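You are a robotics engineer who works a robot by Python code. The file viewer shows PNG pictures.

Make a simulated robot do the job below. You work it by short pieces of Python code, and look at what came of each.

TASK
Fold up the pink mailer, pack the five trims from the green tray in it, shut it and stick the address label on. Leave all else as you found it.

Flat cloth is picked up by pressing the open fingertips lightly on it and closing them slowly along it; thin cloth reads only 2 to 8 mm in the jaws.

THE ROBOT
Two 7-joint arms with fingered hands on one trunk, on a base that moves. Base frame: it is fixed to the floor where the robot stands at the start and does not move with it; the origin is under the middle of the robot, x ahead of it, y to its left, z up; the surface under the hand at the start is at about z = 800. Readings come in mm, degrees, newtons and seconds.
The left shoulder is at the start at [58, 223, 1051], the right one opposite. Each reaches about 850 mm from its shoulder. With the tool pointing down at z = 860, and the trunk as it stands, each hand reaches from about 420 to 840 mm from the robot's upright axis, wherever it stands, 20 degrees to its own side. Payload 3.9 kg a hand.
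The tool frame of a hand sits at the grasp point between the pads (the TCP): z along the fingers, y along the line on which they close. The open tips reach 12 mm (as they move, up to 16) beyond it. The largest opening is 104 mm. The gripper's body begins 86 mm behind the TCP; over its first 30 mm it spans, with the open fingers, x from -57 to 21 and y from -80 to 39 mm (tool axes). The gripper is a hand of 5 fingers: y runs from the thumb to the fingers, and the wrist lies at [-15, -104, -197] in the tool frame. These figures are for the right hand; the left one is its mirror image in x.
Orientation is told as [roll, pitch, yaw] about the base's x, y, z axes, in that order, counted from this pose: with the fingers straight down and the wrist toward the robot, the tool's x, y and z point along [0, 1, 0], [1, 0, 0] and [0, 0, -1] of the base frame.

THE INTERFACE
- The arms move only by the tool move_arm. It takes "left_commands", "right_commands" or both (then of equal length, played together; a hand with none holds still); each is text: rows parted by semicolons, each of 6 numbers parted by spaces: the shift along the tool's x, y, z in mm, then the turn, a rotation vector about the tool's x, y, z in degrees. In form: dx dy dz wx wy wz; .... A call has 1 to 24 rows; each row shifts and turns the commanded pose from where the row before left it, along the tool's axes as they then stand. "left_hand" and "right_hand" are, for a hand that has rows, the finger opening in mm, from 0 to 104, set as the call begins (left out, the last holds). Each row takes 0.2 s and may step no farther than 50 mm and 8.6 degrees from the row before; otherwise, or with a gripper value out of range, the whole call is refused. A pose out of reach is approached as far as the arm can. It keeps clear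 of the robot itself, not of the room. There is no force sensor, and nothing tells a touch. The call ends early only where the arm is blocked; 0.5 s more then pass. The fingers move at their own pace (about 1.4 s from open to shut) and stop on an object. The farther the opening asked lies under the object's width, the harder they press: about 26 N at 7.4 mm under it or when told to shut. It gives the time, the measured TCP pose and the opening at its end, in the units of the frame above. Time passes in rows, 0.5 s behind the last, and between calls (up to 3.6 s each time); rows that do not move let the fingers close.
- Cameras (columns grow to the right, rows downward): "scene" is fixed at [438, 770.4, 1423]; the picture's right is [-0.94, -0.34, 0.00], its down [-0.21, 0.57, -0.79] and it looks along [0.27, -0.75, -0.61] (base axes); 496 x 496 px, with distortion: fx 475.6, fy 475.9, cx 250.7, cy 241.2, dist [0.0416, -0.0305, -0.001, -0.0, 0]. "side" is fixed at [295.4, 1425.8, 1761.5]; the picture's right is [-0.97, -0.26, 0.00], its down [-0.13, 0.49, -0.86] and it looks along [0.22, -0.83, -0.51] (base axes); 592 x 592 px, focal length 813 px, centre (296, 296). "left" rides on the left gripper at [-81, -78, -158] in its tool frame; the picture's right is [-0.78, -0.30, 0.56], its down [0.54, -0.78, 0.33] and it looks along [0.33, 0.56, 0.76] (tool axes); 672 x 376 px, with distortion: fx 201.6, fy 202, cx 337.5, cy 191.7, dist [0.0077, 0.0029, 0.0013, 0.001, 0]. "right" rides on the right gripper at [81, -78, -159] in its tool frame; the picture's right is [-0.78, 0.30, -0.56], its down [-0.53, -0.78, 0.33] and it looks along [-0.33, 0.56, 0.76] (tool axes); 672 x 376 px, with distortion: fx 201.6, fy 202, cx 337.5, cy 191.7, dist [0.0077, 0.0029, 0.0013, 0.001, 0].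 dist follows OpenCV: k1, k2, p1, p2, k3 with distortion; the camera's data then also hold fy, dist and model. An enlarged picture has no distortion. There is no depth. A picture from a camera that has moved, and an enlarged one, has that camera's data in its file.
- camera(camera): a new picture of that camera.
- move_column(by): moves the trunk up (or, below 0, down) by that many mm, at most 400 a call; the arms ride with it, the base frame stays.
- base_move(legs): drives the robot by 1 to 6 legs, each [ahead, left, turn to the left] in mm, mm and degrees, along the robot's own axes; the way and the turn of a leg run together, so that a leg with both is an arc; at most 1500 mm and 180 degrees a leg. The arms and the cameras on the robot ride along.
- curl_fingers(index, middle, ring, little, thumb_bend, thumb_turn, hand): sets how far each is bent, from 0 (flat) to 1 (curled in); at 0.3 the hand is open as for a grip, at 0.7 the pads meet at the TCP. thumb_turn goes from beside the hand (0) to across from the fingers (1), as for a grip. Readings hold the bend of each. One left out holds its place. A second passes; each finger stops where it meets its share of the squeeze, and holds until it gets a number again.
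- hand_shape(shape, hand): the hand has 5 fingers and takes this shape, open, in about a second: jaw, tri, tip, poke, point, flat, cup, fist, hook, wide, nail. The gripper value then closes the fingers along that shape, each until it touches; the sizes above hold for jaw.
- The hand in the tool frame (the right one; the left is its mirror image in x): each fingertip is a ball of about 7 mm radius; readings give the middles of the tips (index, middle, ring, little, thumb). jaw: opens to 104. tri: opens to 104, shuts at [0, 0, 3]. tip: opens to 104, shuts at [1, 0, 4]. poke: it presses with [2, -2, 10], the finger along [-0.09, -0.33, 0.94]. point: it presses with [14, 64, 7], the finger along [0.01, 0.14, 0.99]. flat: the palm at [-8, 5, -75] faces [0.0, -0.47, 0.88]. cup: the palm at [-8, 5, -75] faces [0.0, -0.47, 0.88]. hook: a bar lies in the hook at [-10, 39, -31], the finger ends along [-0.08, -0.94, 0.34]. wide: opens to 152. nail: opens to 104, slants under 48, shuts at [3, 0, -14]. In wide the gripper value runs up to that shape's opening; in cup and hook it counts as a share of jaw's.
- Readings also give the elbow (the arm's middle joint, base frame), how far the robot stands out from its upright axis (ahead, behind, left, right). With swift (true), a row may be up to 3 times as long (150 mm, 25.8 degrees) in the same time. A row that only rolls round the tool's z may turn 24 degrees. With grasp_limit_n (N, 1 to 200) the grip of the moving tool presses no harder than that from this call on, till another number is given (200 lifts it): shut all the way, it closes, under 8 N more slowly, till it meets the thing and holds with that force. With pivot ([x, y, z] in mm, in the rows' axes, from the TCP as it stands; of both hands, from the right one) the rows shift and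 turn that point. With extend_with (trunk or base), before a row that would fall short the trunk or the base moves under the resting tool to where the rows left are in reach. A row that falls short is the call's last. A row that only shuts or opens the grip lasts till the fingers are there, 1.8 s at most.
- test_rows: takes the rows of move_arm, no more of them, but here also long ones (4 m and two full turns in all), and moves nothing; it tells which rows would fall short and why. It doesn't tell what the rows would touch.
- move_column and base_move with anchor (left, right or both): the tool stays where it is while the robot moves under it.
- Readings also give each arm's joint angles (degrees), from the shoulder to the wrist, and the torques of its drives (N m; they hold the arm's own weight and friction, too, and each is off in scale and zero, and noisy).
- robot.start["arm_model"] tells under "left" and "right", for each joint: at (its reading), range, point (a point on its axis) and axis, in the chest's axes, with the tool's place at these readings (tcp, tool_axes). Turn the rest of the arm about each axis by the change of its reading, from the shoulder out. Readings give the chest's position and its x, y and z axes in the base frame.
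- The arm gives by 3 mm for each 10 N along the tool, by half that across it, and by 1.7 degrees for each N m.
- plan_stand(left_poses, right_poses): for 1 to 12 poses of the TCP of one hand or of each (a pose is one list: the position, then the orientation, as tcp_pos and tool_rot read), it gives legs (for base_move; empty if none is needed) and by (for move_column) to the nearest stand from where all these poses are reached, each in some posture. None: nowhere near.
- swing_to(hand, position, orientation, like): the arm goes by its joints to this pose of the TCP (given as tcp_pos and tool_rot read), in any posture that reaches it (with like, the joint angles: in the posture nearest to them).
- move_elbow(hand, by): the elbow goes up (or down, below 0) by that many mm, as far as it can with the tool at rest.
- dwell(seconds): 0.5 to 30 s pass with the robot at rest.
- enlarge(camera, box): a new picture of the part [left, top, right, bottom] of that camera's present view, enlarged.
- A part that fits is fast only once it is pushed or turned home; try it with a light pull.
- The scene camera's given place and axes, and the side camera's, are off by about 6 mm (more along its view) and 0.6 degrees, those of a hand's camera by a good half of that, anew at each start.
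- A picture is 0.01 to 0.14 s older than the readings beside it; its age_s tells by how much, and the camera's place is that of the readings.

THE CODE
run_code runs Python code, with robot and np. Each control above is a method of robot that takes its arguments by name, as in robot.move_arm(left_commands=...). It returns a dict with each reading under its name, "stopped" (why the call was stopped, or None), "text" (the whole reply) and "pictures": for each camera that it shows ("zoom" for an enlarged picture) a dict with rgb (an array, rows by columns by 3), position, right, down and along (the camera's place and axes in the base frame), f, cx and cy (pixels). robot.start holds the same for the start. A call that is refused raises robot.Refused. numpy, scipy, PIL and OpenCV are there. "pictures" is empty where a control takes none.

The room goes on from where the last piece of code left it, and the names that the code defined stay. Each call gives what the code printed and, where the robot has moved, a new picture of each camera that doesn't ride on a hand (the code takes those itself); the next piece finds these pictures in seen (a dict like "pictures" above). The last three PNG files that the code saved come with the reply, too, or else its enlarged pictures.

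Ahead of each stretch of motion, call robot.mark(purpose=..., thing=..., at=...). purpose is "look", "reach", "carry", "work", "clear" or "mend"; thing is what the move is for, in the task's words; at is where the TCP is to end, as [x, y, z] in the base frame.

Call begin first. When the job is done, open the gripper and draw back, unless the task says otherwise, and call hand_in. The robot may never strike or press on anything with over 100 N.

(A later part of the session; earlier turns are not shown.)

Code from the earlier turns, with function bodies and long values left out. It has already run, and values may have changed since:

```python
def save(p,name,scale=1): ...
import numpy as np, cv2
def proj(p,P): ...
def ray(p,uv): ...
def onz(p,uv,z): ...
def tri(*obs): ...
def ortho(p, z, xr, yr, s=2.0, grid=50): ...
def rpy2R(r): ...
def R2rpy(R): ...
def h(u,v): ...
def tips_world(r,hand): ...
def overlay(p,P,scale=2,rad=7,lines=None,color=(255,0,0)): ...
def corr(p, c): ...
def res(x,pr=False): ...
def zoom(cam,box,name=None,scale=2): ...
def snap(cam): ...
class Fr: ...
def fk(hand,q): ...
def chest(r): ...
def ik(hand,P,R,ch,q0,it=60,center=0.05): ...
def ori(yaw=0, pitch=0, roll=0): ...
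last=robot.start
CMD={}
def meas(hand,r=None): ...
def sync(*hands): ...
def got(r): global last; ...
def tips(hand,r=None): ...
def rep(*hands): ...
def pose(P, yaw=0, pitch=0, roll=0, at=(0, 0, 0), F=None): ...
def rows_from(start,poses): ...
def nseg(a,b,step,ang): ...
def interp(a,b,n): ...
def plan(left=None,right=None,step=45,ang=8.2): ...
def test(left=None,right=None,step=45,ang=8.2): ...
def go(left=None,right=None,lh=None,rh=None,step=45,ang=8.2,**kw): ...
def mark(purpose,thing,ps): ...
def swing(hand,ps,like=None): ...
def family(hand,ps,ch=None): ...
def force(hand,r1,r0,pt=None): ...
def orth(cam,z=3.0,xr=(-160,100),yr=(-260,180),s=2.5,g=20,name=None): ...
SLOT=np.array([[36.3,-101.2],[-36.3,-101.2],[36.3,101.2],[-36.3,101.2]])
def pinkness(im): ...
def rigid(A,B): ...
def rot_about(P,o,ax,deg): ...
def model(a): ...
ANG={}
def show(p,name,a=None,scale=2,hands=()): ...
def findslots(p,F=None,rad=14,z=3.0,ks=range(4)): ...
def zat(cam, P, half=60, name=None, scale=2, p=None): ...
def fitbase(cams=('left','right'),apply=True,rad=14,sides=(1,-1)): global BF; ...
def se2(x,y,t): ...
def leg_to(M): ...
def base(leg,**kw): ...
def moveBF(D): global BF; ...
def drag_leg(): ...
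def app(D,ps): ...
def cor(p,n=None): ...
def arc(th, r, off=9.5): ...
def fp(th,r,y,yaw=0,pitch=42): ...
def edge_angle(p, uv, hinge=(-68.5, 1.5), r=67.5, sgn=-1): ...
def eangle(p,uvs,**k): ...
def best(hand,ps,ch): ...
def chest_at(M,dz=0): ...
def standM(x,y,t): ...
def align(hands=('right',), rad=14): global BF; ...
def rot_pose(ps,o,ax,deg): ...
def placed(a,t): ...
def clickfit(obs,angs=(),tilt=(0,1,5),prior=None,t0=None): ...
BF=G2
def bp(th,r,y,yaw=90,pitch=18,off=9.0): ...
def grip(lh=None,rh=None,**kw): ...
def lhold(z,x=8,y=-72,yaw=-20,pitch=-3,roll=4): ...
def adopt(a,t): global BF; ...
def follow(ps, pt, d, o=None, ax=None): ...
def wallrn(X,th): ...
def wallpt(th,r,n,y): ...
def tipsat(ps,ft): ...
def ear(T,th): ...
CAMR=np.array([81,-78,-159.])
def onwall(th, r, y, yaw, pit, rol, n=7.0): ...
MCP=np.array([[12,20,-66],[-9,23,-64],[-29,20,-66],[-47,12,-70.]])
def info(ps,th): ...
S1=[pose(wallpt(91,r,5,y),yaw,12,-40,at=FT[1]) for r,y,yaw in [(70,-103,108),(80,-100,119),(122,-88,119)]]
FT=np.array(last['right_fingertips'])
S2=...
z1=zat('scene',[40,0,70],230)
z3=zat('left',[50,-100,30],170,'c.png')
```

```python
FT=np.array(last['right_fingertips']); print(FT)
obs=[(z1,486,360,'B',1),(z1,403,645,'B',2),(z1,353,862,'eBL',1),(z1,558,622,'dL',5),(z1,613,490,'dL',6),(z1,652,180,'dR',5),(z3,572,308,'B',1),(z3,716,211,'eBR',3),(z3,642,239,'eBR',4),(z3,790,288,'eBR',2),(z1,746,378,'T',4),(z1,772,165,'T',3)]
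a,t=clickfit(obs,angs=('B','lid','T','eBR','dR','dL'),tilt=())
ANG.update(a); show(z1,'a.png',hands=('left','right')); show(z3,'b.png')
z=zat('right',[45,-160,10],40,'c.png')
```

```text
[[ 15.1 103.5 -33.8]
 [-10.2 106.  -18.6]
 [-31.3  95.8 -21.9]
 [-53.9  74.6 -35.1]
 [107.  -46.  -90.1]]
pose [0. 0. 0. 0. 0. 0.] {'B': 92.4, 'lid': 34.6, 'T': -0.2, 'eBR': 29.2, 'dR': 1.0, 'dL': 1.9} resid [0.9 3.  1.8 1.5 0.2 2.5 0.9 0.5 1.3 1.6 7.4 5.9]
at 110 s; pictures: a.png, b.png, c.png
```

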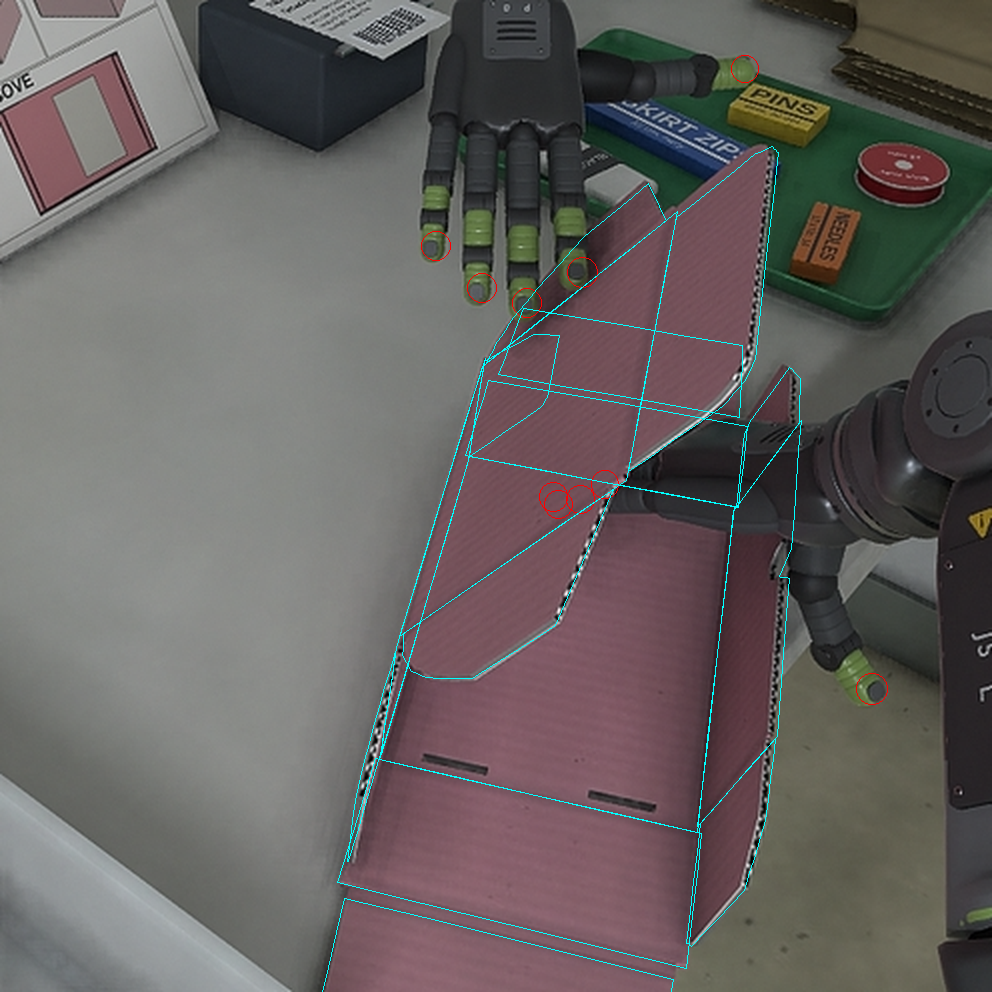

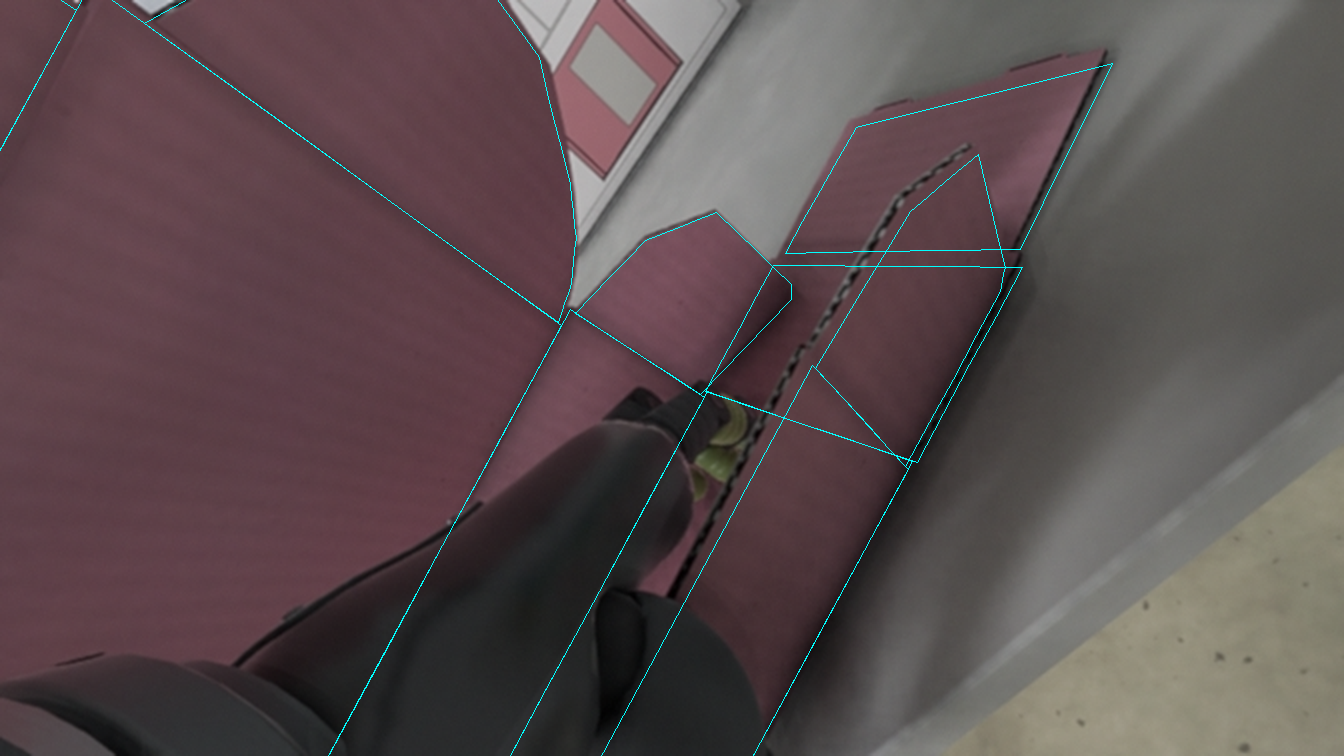

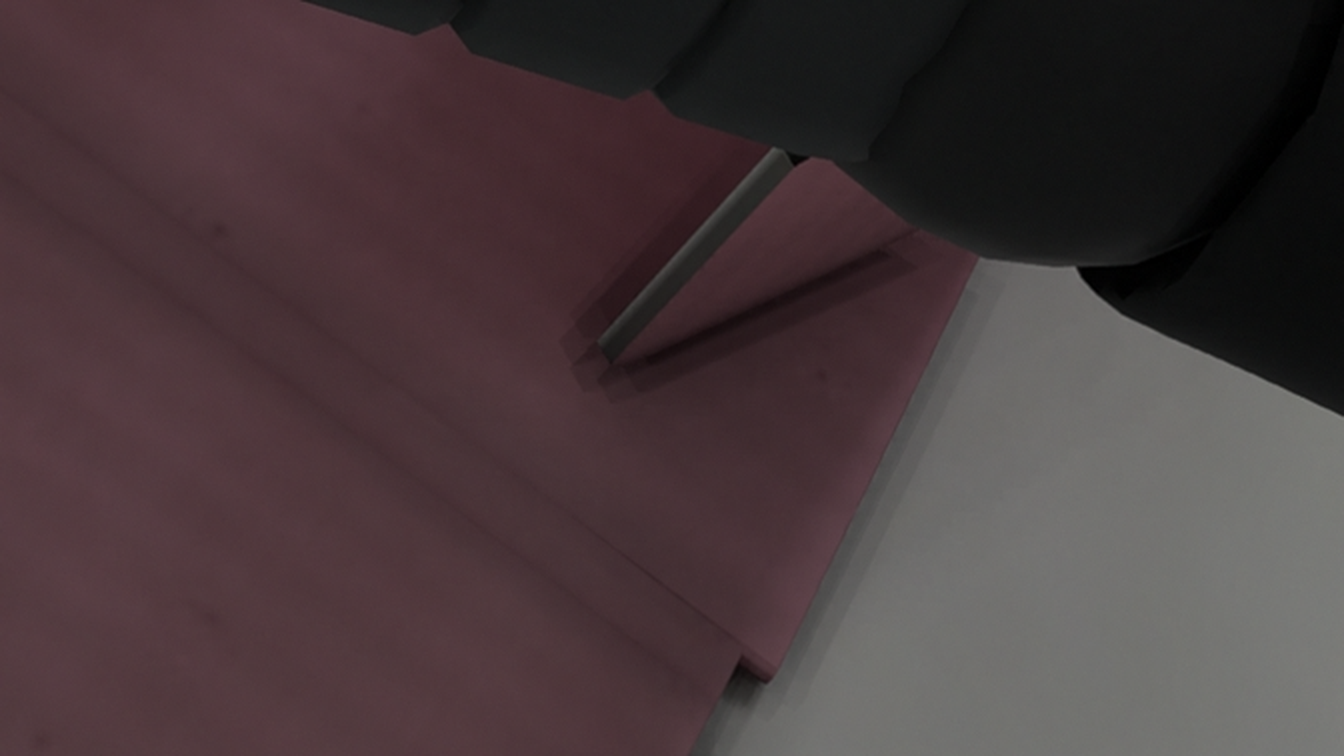

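```python
def mp(th,r,y,yaw,pit,rol,n=6.0,dz=0): return pose(wallpt(th,r,n,y)+[0,0,dz],yaw,pit,rol,at=FT[1])
S3=[mp(92,64,-87,100,14,38,n=7)]+[mp(th,r,-87,100,14,38,n=3,dz=dz) for th,r,dz in [(102,63,3),(112,62,6),(120,61,7)]]
for s,th in zip(S3,(92,102,112,120)): info(s,th)
mark('work','back wall of the pink mailer',S3[-1])
go(right=S3[:3],step=[18,6,6],ang=7); rep()
ANG.update(B=110,lid=6)
z1=zat('scene',[40,0,70],230); show(z1,'a.png',hands=('left','right'))
z2=zat('right',[50,-120,30],120,'b.png')
z3=zat('left',[50,-100,30],170); show(z3,'c.png')
```

```text
92 r [90. 64. 51. 41.] n [-1.  7. 26. 55.] y [ -98.  -87.  -91. -106.] | MCP r [92. 78.] n [36. 50.] y [-179. -170.] thumb [  57. -271.  154.] cam [ 126. -300.  183.] (array([  85.,    5.,  -61.,    2.,  105., -115.,  -87.]), np.float64(81.8), 0)
102 r [93. 66. 50. 35.] n [ 0.  4. 20. 47.] y [ -98.  -87.  -91. -106.] | MCP r [88. 72.] n [37. 48.] y [-179. -170.] thumb [  42. -271.  155.] cam [ 111. -300.  184.] (array([  84.,    6.,  -62.,    4.,  106., -115.,  -87.]), np.float64(67.7), 0)
112 r [95. 68. 49. 30.] n [ 7.  5. 19. 42.] y [ -98.  -87.  -91. -106.] | MCP r [84. 66.] n [42. 50.] y [-179. -170.] thumb [  31. -271.  154.] cam [ 100. -300.  183.] (array([  83.,    6.,  -62.,    5.,  107., -115.,  -87.]), np.float64(58.6), 0)
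120 r [94. 67. 46. 24.] n [12.  6. 17. 38.] y [ -98.  -87.  -91. -106.] | MCP r [78. 59.] n [45. 51.] y [-179. -170.] thumb [  24. -271.  151.] cam [  93. -300.  180.] (array([  82.,    7.,  -63.,    6.,  107., -115.,  -88.]), np.float64(52.7), 0)
left t 111.3 box [-67.2 -42.   -7.9] ypr [-33.3   3.3   4.2] err [ 4.4  0.5 19.5] 6.4 gap 152.0 bend [0.14, 0.16, 0.13, 0.0, 0.0, 1.0]
   tips [ -3.6 -93.3  11.2] [  7.  -78.   11.4] [ 16.9 -65.2  16.6] [ 19.  -47.1  36.5] [-137.9    3.3    2.3] 
   q [ 45.6  16.4 -63.  113.9  15.1 -87.4  42.4] elb [-211.6  299.    76.6]
right t 111.3 box [  54.3 -185.    70. ] ypr [100.2  12.7  10.6] err [ 7.9  4.7 37.7] 27.4 gap 166.5 bend [0.01, 0.0, 0.02, 0.02, 0.0, 0.01]
   tips [  28.8 -101.7  116.3] [ 49.8 -84.4 109.3] [ 72.6 -90.3 106.4] [ 100.8 -108.2  110.4] [ -20.8 -268.2  165.5] 
   q [  88.2    9.4  -97.3    9.2  142.5 -105.5 -101.1] elb [-165.4 -264.   272.9]
at 112 s; pictures: scene, side, a.png, b.png, c.png
```

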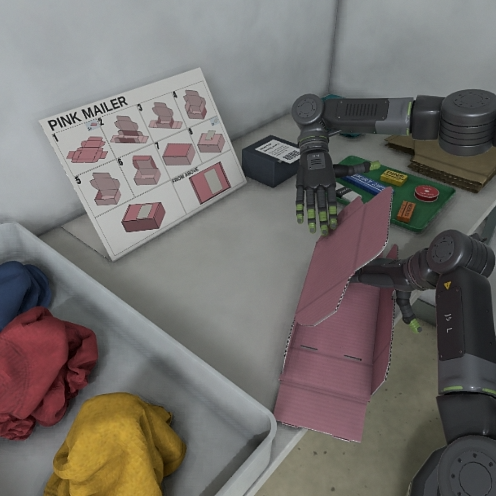

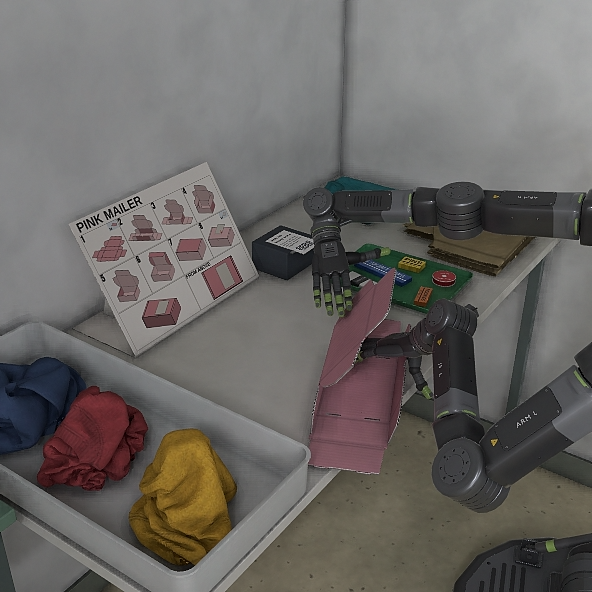

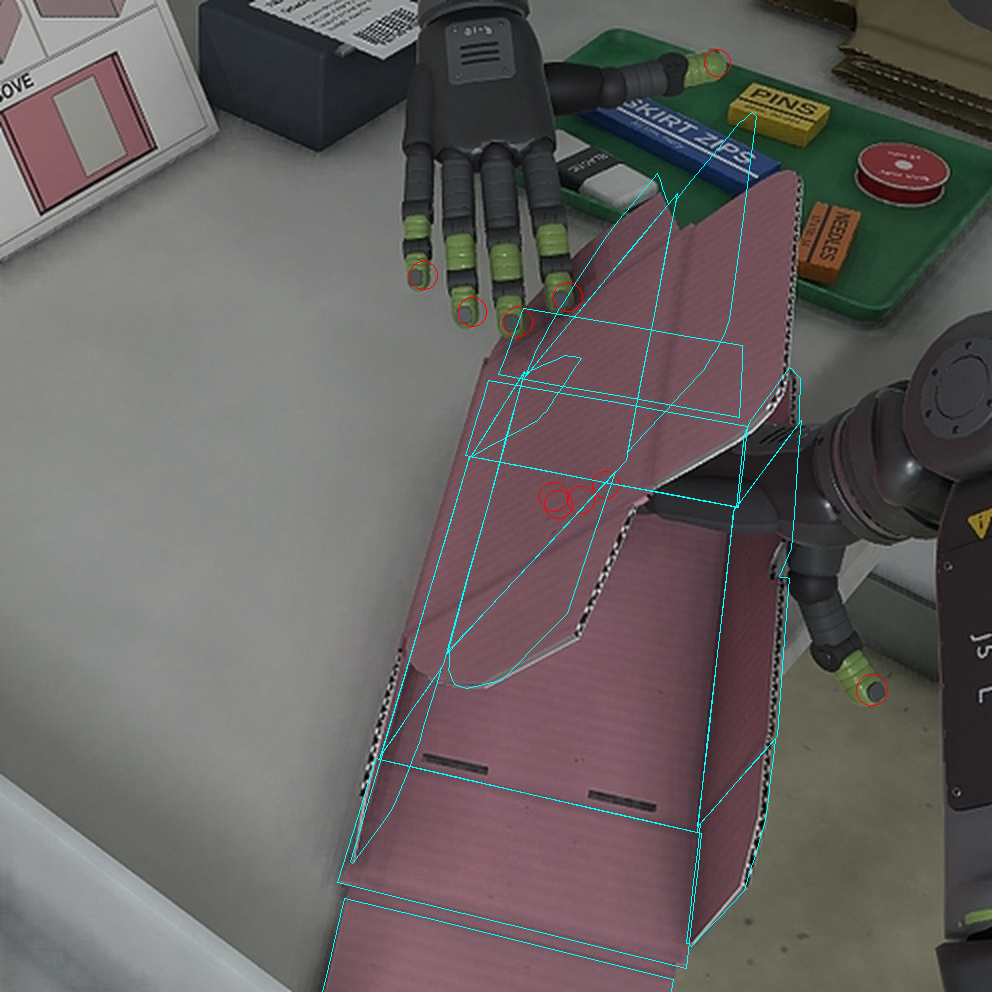

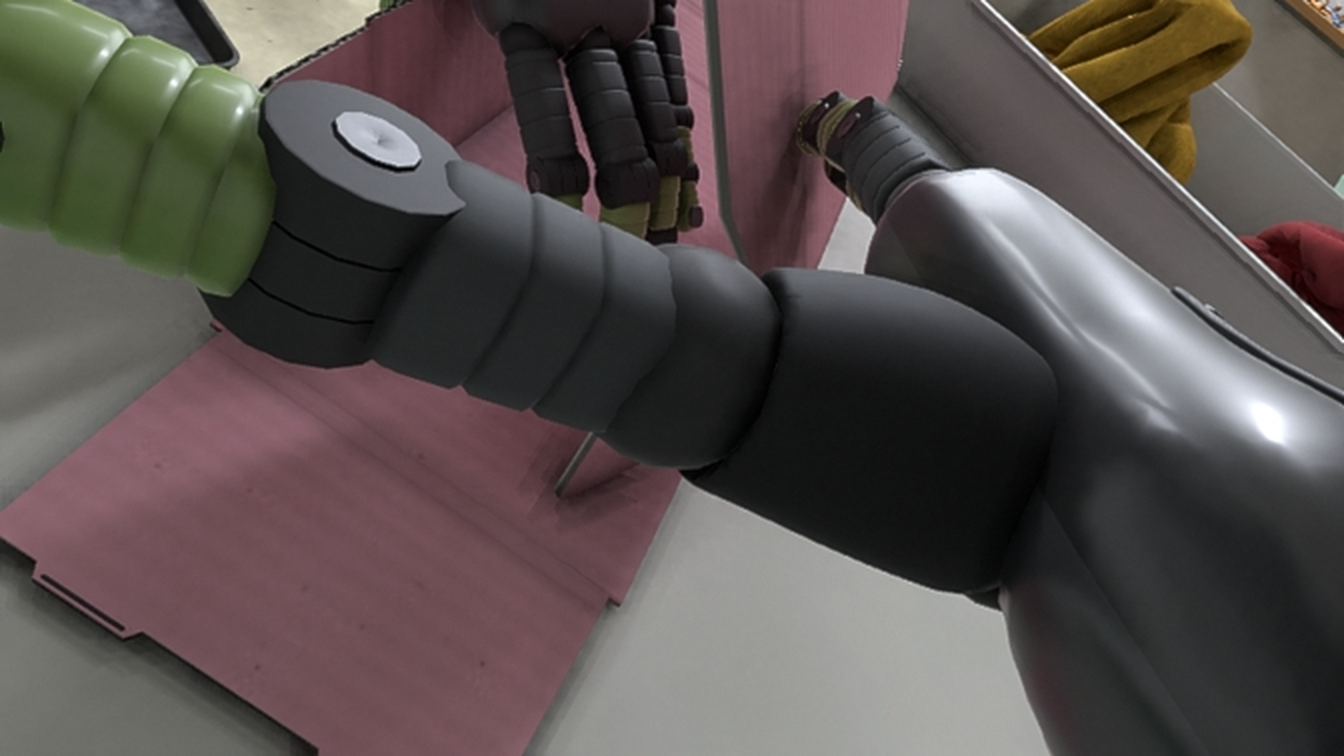

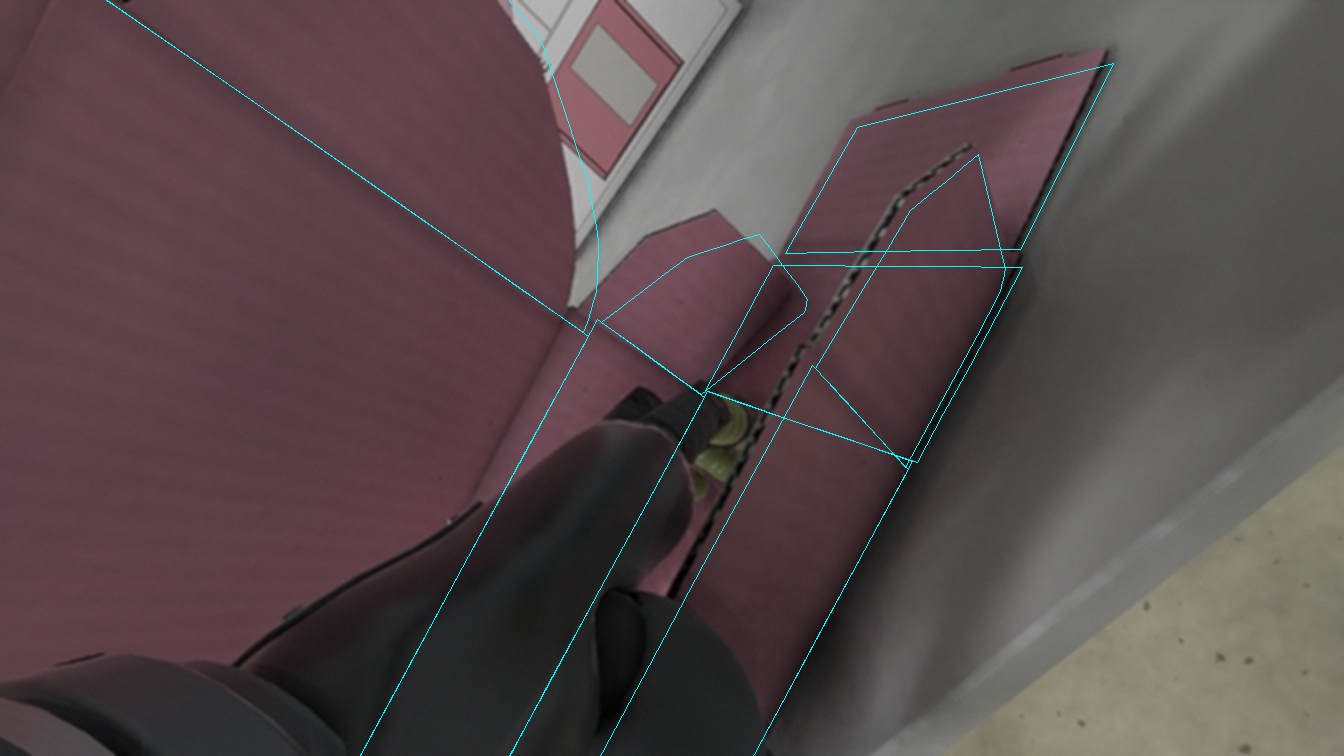

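```python
print(last['text'][:700])
sync('right')
def go(left=None,right=None,lh=None,rh=None,step=45,ang=8.2,check=True,**kw):
    if check:
        for h_,w in (('left',left),('right',right)):
            for s in (w or []):
                if s is None: continue
                q,e,mg,_=ik(h_,*s,chest(last),last[h_+'_joint angles'],it=50,center=0.03)
                if e>3:
                    b=best(h_,s,chest(last))
                    if b[2]>3: raise RuntimeError('out of reach %s %s %s'%(h_,BF.l(s[0]),b[1:4]))
    P=plan(left,right,step,ang); n=len(next(iter(P.values())))
    nc=int(np.ceil(n/24)); sz=int(np.ceil(n/nc))
    for i in range(0,n,sz):
        a=dict(kw)
        for h_,ps in P.items(): a[h_+'_commands']=rows_from(CMD[h_],ps[i:i+sz])
        if i==0:
            if lh is not None: a['left_hand']=lh
            if rh is not None: a['right_hand']=rh
        r=got(robot.move_arm(**a))
        for h_,ps in P.items(): CMD[h_]=ps[i:i+sz][-1]
        if r['stopped'] or 'short' in r['text'][:400] or 'reach' in r['text'][:400]: print(r['text'][:600]); sync(*P.keys()); return False
    return True
for yaw,pit,rol in [(78,14,38),(80,14,25),(75,18,30),(85,14,15),(70,14,40)]:
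    print(yaw,pit,rol); info(mp(92,64,-87,yaw,pit,rol,n=7),92); info(mp(125,60,-87,yaw,pit,rol,n=7),125)
```

```text
time_s: 111.3
left_tcp_pos: [430.9, 97.5, 791.1]
left_tool_rot: [4.2, -3.3, -29.9]
left_finger_gap: 152.0
left_shape: wide
left_bend: [0.14, 0.16, 0.13, 0.0, 0.0, 1.0]
left_fingertips: [[-6.9, 82.3, -14.9], [11.7, 82.8, -13.7], [28.2, 84.3, -17.7], [45.9, 77.3, -36.8], [0.1, -83.2, -15.0]]
left_joint angles: [45.6, 16.4, -63.0, 113.9, 15.1, -87.4, 42.4]
left_joint torques: [-3.33, 1.92, -10.98, -3.85, 4.99, -2.1, -0.48]
left_elbow: [266.5, 429.3, 875.6]
right_tcp_pos: [560.7, -38.0, 869.0]
right_tool_rot: [10.6, -12.7, 103.6]
right_finger_gap: 166.5
right_shape: fingers
right_bend: [0.01, 0.0, 0.02, 0.02, 0.0, 0.01]
right_fingertips: [[15.0, 94.6, -23.8], [-10.2, 106.0, -18.6], [-31.3, 95.8,
78 14 38
92 r [91. 64. 51. 42.] n [-4.  7. 23. 44.] y [ -94.  -87.  -98. -123.] | MCP r [93. 79.] n [-0. 15.] y [-183. -180.] thumb [ -11. -252.  154.] cam [  42. -304.  183.] (array([  76.,   15.,  -53.,   19.,  111., -109.,  -69.]), np.float64(30.4), 6)
125 r [88. 60. 40. 21.] n [12.  7. 13. 26.] y [ -94.  -87.  -98. -123.] | MCP r [88. 68.] n [17. 22.] y [-183. -180.] thumb [ -45. -252.  143.] cam [   9. -304.  172.] (array([  76.,   11.,  -53.,    9.,  108., -110.,  -76.]), np.float64(0.0), 5)
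80 14 25
92 r [88. 64. 55. 52.] n [-10.   7.  25.  47.] y [ -92.  -87.  -99. -124.] | MCP r [95. 84.] n [-9. 10.] y [-182. -179.] thumb [ -32. -246.  140.] cam [  12. -298.  182.] (array([  77.,   13.,  -54.,   15.,  107., -102.,  -80.]), np.float64(0.0), 13)
125 r [89. 60. 43. 28.] n [ 6.  7. 18. 34.] y [ -92.  -87.  -99. -124.] | MCP r [94. 75.] n [10. 20.] y [-182. -179.] thumb [ -65. -246.  129.] cam [ -21. -298.  171.] (array([ 68.,  26., -56.,  43., 114., -96., -69.]), np.float64(0.0), 19)
75 18 30
92 r [88. 64. 53. 46.] n [-9.  7. 24. 44.] y [ -93.  -87.  -99. -126.] | MCP r [88. 76.] n [-13.   5.] y [-183. -181.] thumb [ -37. -246.  133.] cam [   6. -304.  168.] (array([  74.,   15.,  -50.,   18.,  110., -102.,  -76.]), np.float64(0.0), 13)
125 r [89. 60. 41. 25.] n [ 7.  7. 15. 28.] y [ -93.  -87.  -99. -126.] | MCP r [91. 72.] n [ 3. 12.] y [-183. -181.] thumb [ -71. -246.  122.] cam [ -27. -304.  157.] (array([ 65.,  26., -52.,  43., 116., -95., -66.]), np.float64(0.0), 20)
85 14 15
92 r [85. 64. 59. 59.] n [-13.   7.  27.  50.] y [ -93.  -87.  -98. -123.] | MCP r [94. 87.] n [-9. 10.] y [-182. -179.] thumb [ -36. -250.  125.] cam [   3. -299.  176.] (array([ 74.,  19., -56.,  29., 109., -96., -82.]), np.float64(0.0), 19)
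125 r [88. 60. 45. 32.] n [ 1.  7. 21. 41.] y [ -93.  -87.  -98. -123.] | MCP r [94. 77.] n [ 9. 22.] y [-182. -179.] thumb [ -69. -250.  114.] cam [ -31. -299.  165.] (array([ 68.,  28., -56.,  49., 112., -91., -75.]), np.float64(0.0), 24)
70 14 40
92 r [91. 64. 50. 40.] n [-4.  7. 21. 38.] y [ -92.  -87. -100. -127.] | MCP r [93. 79.] n [-12.   4.] y [-182. -180.] thumb [ -29. -240.  155.] cam [  18. -300.  182.] (array([  76.,   12.,  -40.,   10.,   99., -107.,  -69.]), np.float64(1.3), 8)
125 r [89. 60. 41. 23.] n [12.  7. 11. 20.] y [ -92.  -87. -100. -127.] | MCP r [95. 74.] n [ 7. 12.] y [-182. -180.] thumb [ -63. -240.  144.] cam [ -16. -300.  171.] (array([ 65.,  25., -52.,  40., 116., -99., -57.]), np.float64(0.0), 16)
at 112 s; pictures: none, as the robot has not moved
```

```python
print(last['text'][700:]); print([k for k in last.keys()])
cp,cR=chest(last)
for dz in (0,-60,-120):
    ch=(cp+[0,0,dz],cR)
    print(dz,[best('right',mp(92,64,-87,yaw,pit,rol,n=7),ch)[1:4] for yaw,pit,rol in [(78,14,38),(72,18,30),(70,22,30)]], best('left',CMD['left'],ch)[1:4])
```

```text
-21.9], [-53.9, 74.6, -35.1], [107.0, -46.0, -90.1]]
right_joint angles: [88.2, 9.4, -97.3, 9.2, 142.5, -105.5, -101.1]
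right_joint torques: [20.37, 1.2, 1.46, -0.74, 0.43, -1.27, -0.34]
right_elbow: [346.2, -130.0, 1071.9]
right hand out of reach, approached as far as the arm can: row 2 (row 2: the arm is stretched; short by 11.0 mm and 7.0 degrees)
right joints allow a turn about the tool's z of: [0.0, 0.0]
trunk travel left (down, up): [-234.0, 157.0]
robot x, y, heading: [0.2, 144.9, -3.0]
stands out: [711.0, 402.0, 367.0, 335.0]
chest position: [-3.7, 147.1, 1117.3]
chest axes: [[0.9946, -0.0499, -0.0907], [0.05, 0.9987, -0.0012], [0.0907, -0.0034, 0.9959]]
['stopped', 'text', 'time_s', 'left_tcp_pos', 'left_tool_rot', 'left_finger_gap', 'left_shape', 'left_bend', 'left_fingertips', 'left_joint angles', 'left_joint torques', 'left_elbow', 'right_tcp_pos', 'right_tool_rot', 'right_finger_gap', 'right_shape', 'right_bend', 'right_fingertips', 'right_joint angles', 'right_joint torques', 'right_elbow', 'right hand out of reach, approached as far as the arm can', "right joints allow a turn about the tool's z of", 'trunk travel left (down, up)', 'robot x, y, heading', 'stands out', 'chest position', 'chest axes', 'pictures']
0 [(array([  76.,   15.,  -53.,   19.,  111., -109.,  -69.]), np.float64(30.4), 6), (array([ 69.,  21., -50.,  32., 113., -96., -68.]), np.float64(0.0), 19), (array([ 65.,  22., -47.,  35., 115., -94., -68.]), np.float64(0.0), 21)] (array([ 57.,  19., -75., 109.,  27., -84.,  51.]), np.float64(0.0), 31)
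-60 [(array([  84.,   10.,  -53.,    6.,  109., -114.,  -71.]), np.float64(14.6), 1), (array([ 71.,  25., -49.,  42., 116., -97., -59.]), np.float64(0.0), 18), (array([ 67.,  26., -46.,  45., 117., -94., -59.]), np.float64(0.0), 21)] (array([ 67.,  19., -76., 113.,  36., -88.,  55.]), np.float64(0.0), 27)
-120 [(array([  90.,    9.,  -53.,    5.,  110., -115.,  -67.]), np.float64(7.2), 0), (array([ 75.,  27., -48.,  47., 118., -99., -51.]), np.float64(0.0), 16), (array([ 71.,  28., -45.,  50., 118., -96., -51.]), np.float64(0.0), 19)] (array([ 79.,  19., -77., 115.,  47., -90.,  59.]), np.float64(0.0), 25)
at 112 s; pictures: none, as the robot has not moved
```

```python
_go_old=go
def short(r): return [k+': '+str(r[k]) for k in r if 'out of reach' in k or 'short' in k]
def go(left=None,right=None,lh=None,rh=None,step=45,ang=8.2,check=True,**kw):
    if check:
        for h_,w in (('left',left),('right',right)):
            for s in (w or []):
                if s is None: continue
                q,e,mg,_=ik(h_,*s,chest(last),last[h_+'_joint angles'],it=50,center=0.03)
                if e>3:
                    b=best(h_,s,chest(last))
                    if b[2]>3: raise RuntimeError('out of reach %s %s %s'%(h_,BF.l(s[0]),b[1:4]))
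    P=plan(left,right,step,ang); n=len(next(iter(P.values())))
    nc=int(np.ceil(n/24)); sz=int(np.ceil(n/nc))
    for i in range(0,n,sz):
        a=dict(kw)
        for h_,ps in P.items(): a[h_+'_commands']=rows_from(CMD[h_],ps[i:i+sz])
        if i==0:
            if lh is not None: a['left_hand']=lh
            if rh is not None: a['right_hand']=rh
        r=got(robot.move_arm(**a))
        for h_,ps in P.items(): CMD[h_]=ps[i:i+sz][-1]
        if r['stopped'] or short(r): print(short(r)); sync(*P.keys()); return False
    return True
FT=np.array(last['right_fingertips'])
def ip(th,r,y,yaw,pit,rol,n=6.0,dz=0): return pose(wallpt(th,r,n,y)+[0,0,dz],yaw,pit,rol,at=FT[0])
S3=[ip(92,66,-94,78,16,12,n=7)]+[ip(th,r,-94,yaw,16,rol,n=3,dz=dz) for th,r,dz,yaw,rol in [(102,65,3,80,14),(113,64,6,83,16)]]
for s,th in zip(S3,(92,102,113)): info(s,th)
mark('work','back wall of the pink mailer',S3[-1])
go(right=S3,step=[18,6,6],ang=7); rep()
ANG.update(B=108,lid=8)
z1=zat('scene',[40,0,70],230); show(z1,'a.png',hands=('left','right'))
z2=zat('right',[50,-120,30],120,'b.png')
z3=zat('left',[50,-100,30],170); show(z3,'c.png')
```

```text
92 r [66. 58. 54. 55.] n [ 7. 33. 51. 71.] y [ -94.  -85.  -99. -126.] | MCP r [85. 79.] n [ 2. 22.] y [-178. -177.] thumb [ -34. -233.  110.] cam [  -5. -288.  160.] (array([ 70.,  23., -52.,  38., 109., -87., -77.]), np.float64(0.0), 28)
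102 r [68. 55. 47. 44.] n [ 4. 27. 45. 65.] y [ -94.  -84.  -97. -123.] | MCP r [86. 76.] n [ 6. 25.] y [-178. -177.] thumb [ -42. -238.  113.] cam [  -9. -292.  163.] (array([ 70.,  23., -53.,  38., 110., -89., -77.]), np.float64(0.0), 26)
113 r [70. 52. 40. 31.] n [ 5. 25. 41. 62.] y [ -94.  -83.  -94. -119.] | MCP r [84. 70.] n [16. 32.] y [-178. -175.] thumb [ -43. -244.  114.] cam [  -5. -296.  162.] (array([ 71.,  21., -54.,  33., 111., -94., -80.]), np.float64(0.0), 21)
left t 114.0 box [-66.8 -44.5  -7.6] ypr [-33.7   3.4   4.1] err [ 4.9 -2.1 19.8] 6.4 gap 152.0 bend [0.14, 0.17, 0.13, 0.0, 0.0, 1.0]
   tips [ -3.6 -96.3  11.6] [  4.6 -82.1  10.3] [ 17.2 -68.2  17. ] [ 19.4 -50.2  36.9] [-138.2    0.9    2.5] 
   q [ 45.6  16.4 -63.1 114.   15.2 -87.1  42.2] elb [-212.3  302.2   77.9]
right t 114.0 box [  49.2 -178.9   20.9] ypr [81.1 16.4 16.5] err [ 5.3 -1.1  5.4] 1.9 gap 170.2 bend [0.0, 0.0, 0.02, 0.02, 0.0, 0.01]
   tips [ 61.6 -94.1  76.6] [ 79.2 -84.9  65.2] [ 98.7 -97.1  59.6] [ 120.4 -122.9   59.6] [ -38.8 -243.1  119.9] 
   q [ 79.8  24.2 -85.7  34.3 139.6 -85.2 -82.9] elb [-201.2 -339.9  234.9]
at 114 s; pictures: scene, side, a.png, b.png, c.png
```

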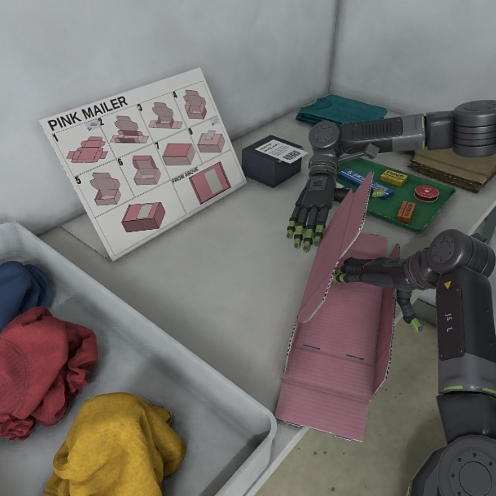

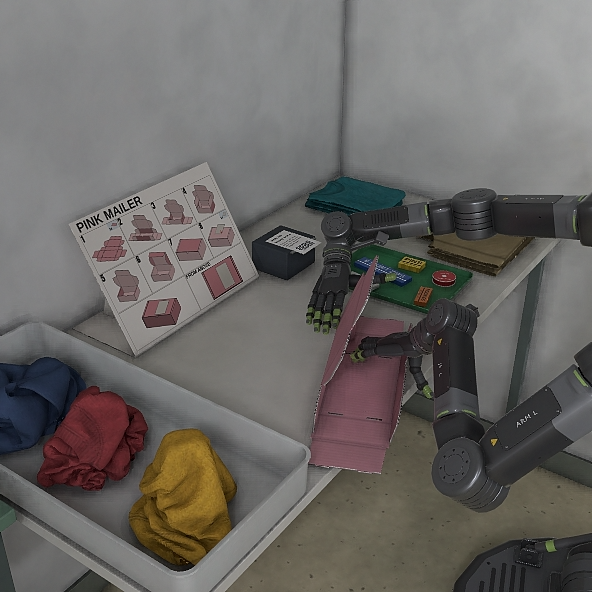

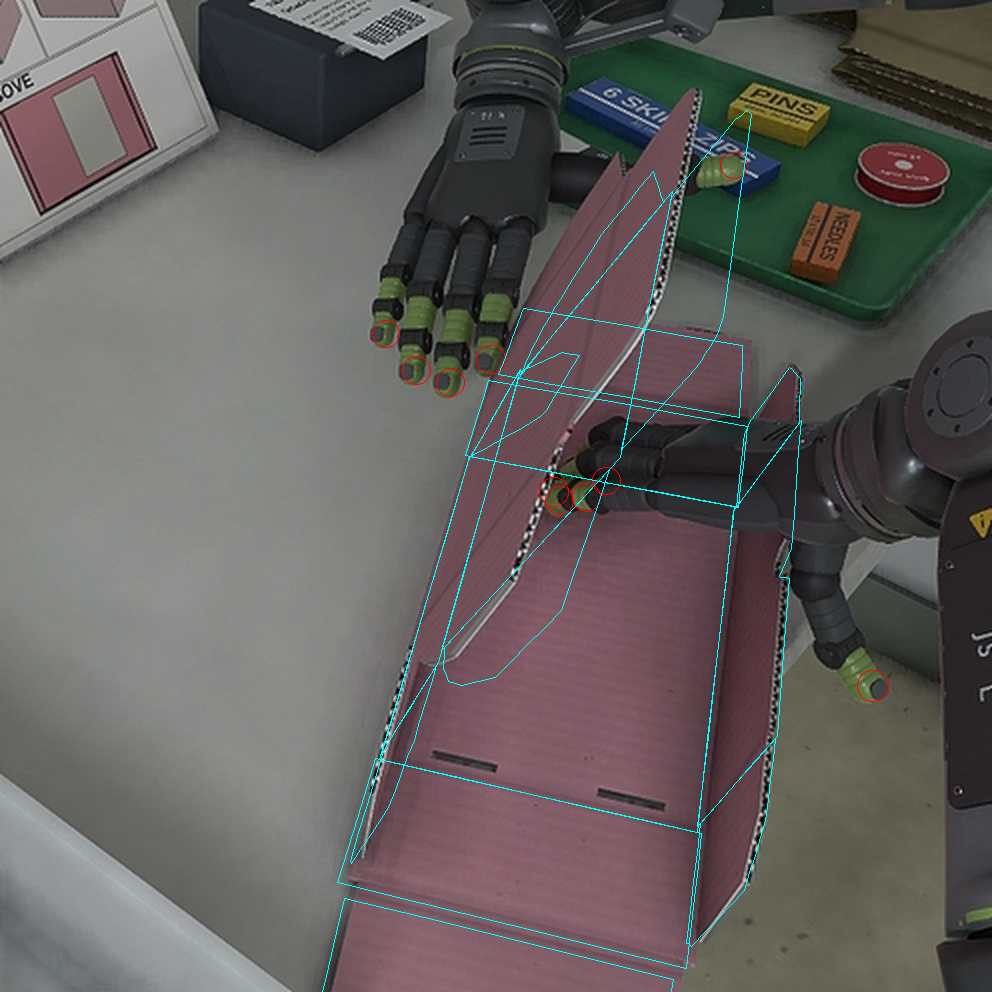

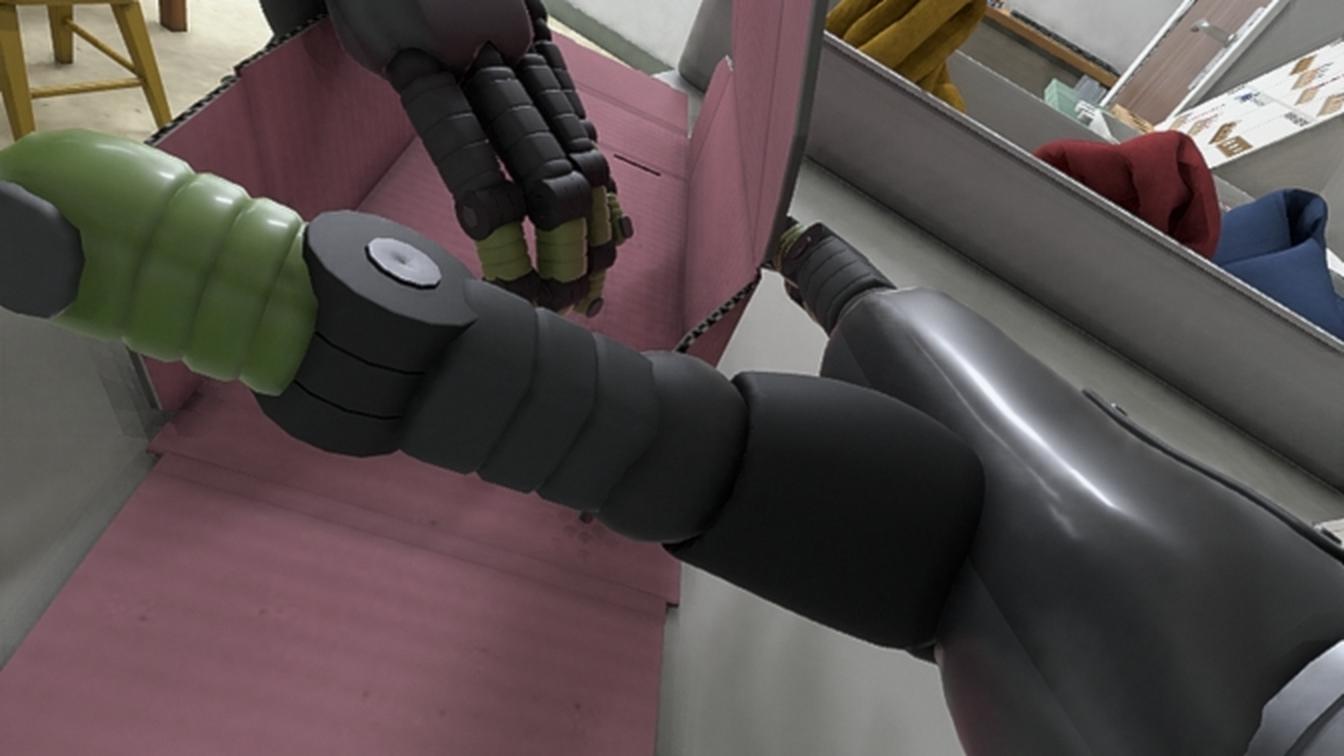

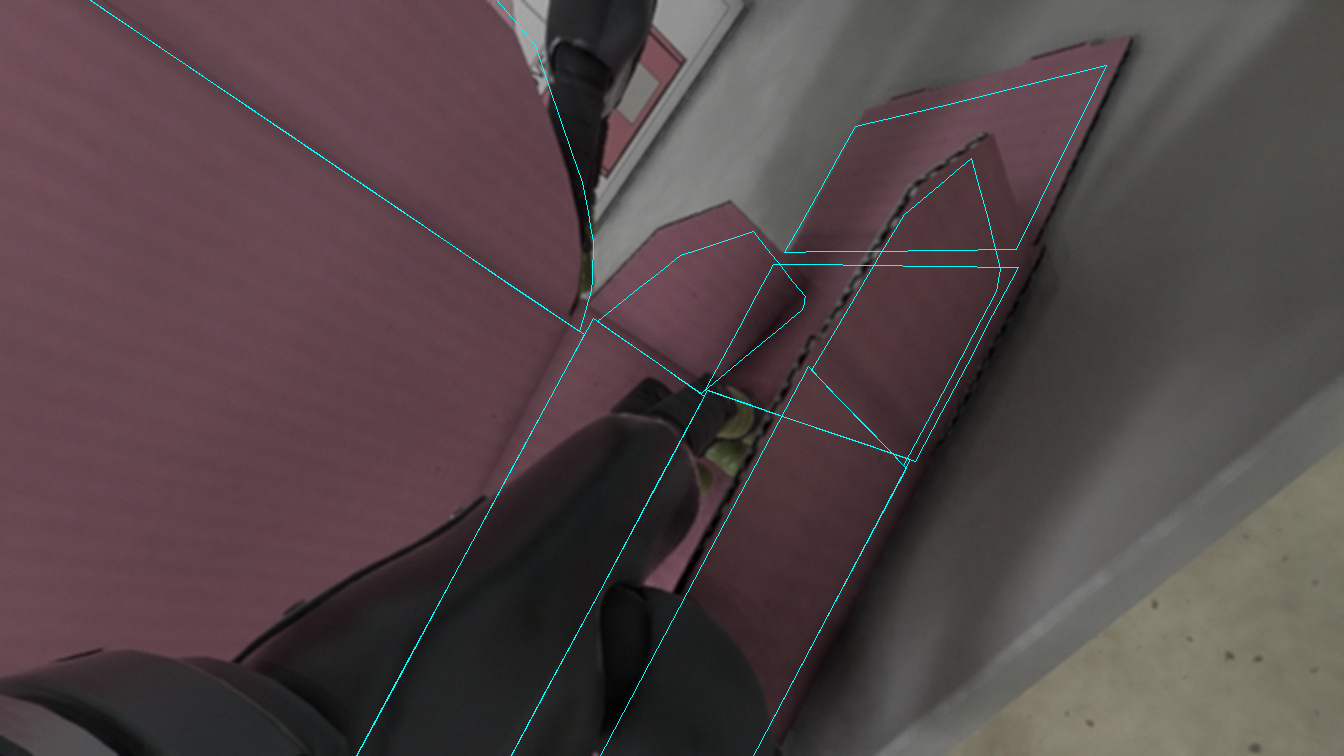

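```python
fitbase(('scene','side'),sides=(1,),apply=False)
obs=[(z1,465,760,'slot',None)] if False else []
print(SLOT)
obs=[(z1,465,761,'slot',2 if SLOT[2][0]>0 else 3),(z1,631,799,'slot',3 if SLOT[2][0]>0 else 2),(z3,588,300,'B',1),(z3,731,202,'eBR',3),(z3,657,228,'eBR',4),(z3,1131,38,'iR',1),(z1,410,645,'B',2),(z1,622,155,'dR',5),(z1,514,578,'dL',5),(z1,750,341,'iR',1)]
a,t=clickfit(obs,angs=('B','lid','eBR'),tilt=(0,1,5))
adopt(a,t)
rep('right'); print('cmd idx',tipsat(CMD['right'],FT)[0],wallrn(BF.l(tips('right'))[0],ANG['B']))
```

```text
scene 2 -3.8 -2.7 0.96
   scene 3 -3.5 -2.3 0.95
   side 2 -3.8 -2.3 0.95
   side 3 -3.8 -1.7 0.94
shift [-4.4 -2.2] turn -0.4 resid 0.3
[[  36.3 -101.2]
 [ -36.3 -101.2]
 [  36.3  101.2]
 [ -36.3  101.2]]
pose [-4.  -5.1  0.   0.   0.  -0.2] {'B': 93.6, 'lid': 19.7, 'eBR': 29.3} resid [0.8 0.8 2.5 0.4 0.7 3.4 1.5 1.7 1.  1.5]
BF [491.8 138.1 799. ] 3.2 TF [409.9 304.8   0. ]
right t 114.0 box [  53.9 -173.6   20.9] ypr [81.3 16.4 16.5] err [ 5.3 -1.   5.4] 1.9 gap 170.2 bend [0.0, 0.0, 0.02, 0.02, 0.0, 0.01]
   tips [ 65.9 -88.8  76.6] [ 83.5 -79.5  65.2] [103.1 -91.6  59.6] [ 124.8 -117.3   59.6] [ -33.9 -238.1  119.9] 
   q [ 79.8  24.2 -85.7  34.3 139.6 -85.2 -82.9] elb [-196.  -335.6  234.9]
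cmd idx [ 50.6 -88.7  67.6] (np.float64(75.1325744782692), np.float64(2.1555699976358884))
at 114 s; pictures: 540_zoom.png, 542_zoom.png
```

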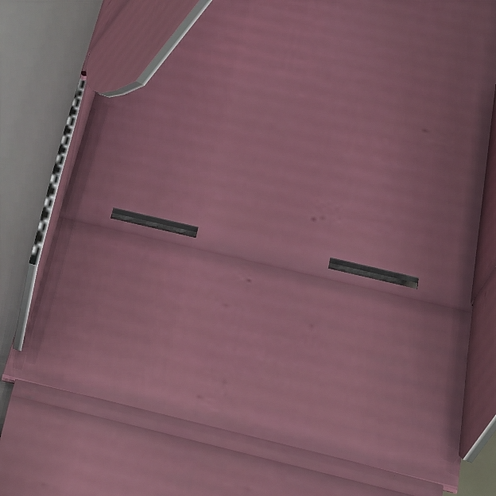

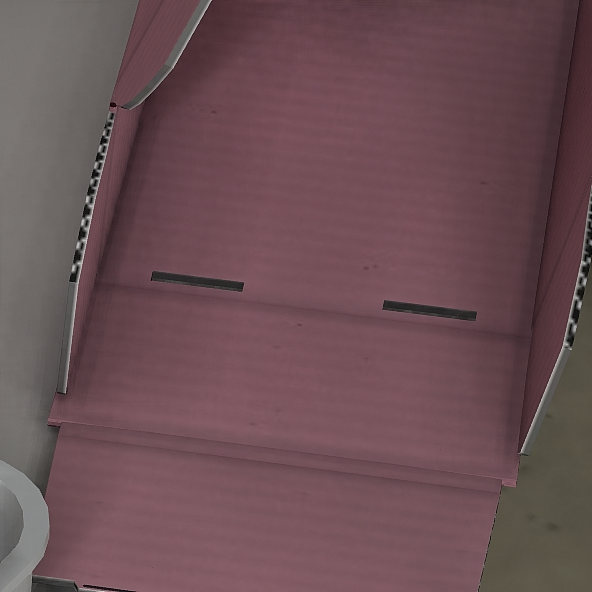

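```python
BF=Fr(BF.w([0,1.5,0])[:2],BF.th-0.1)
y0=tipsat(CMD['right'],FT)[0][1]
S4=[pose([x,y0+1,z],yaw,16,16,at=FT[0]) for x,z,yaw in [(53,85,83),(40,91,85)]]
mark('work','back wall of the pink mailer',S4[-1])
go(right=S4,step=7); rep()
ANG.update(B=104,lid=20)
z1=zat('scene',[40,0,70],230); show(z1,'a.png',hands=('left','right'))
z3=zat('left',[50,-100,30],170); show(z3,'c.png')
z2=zat('right',[50,-120,30],120,'b.png')
```

```text
left t 115.6 box [-66.5 -42.1  -8.4] ypr [-34.    3.4   4.2] err [ 0.9 -2.9 19. ] 6.4 gap 151.7 bend [0.14, 0.16, 0.13, 0.0, 0.0, 1.0]
   tips [ -3.6 -94.2  10.8] [  6.1 -78.2   9.9] [ 17.3 -66.3  16.3] [ 19.6 -48.3  36.2] [-137.9    4.6    1.3] 
   q [ 45.6  16.5 -63.2 114.2  15.4 -86.9  41.9] elb [-212.   303.3   78.3]
right t 115.6 box [  41.9 -174.8   39.9] ypr [84. 16. 16.] err [ 1.4 -1.8  0.9] 1.0 gap 170.6 bend [0.0, 0.0, 0.02, 0.02, 0.0, 0.01]
   tips [ 48.2 -86.9 100. ] [ 67.  -79.2  83.6] [ 87.2 -90.4  78.2] [ 110.1 -115.1   78.6] [ -43.6 -242.5  138.8] 
   q [ 81.2  27.1 -85.1  41.  138.3 -85.4 -80.6] elb [-198.5 -356.8  244.9]
at 116 s; pictures: scene, side, a.png, c.png, b.png
```

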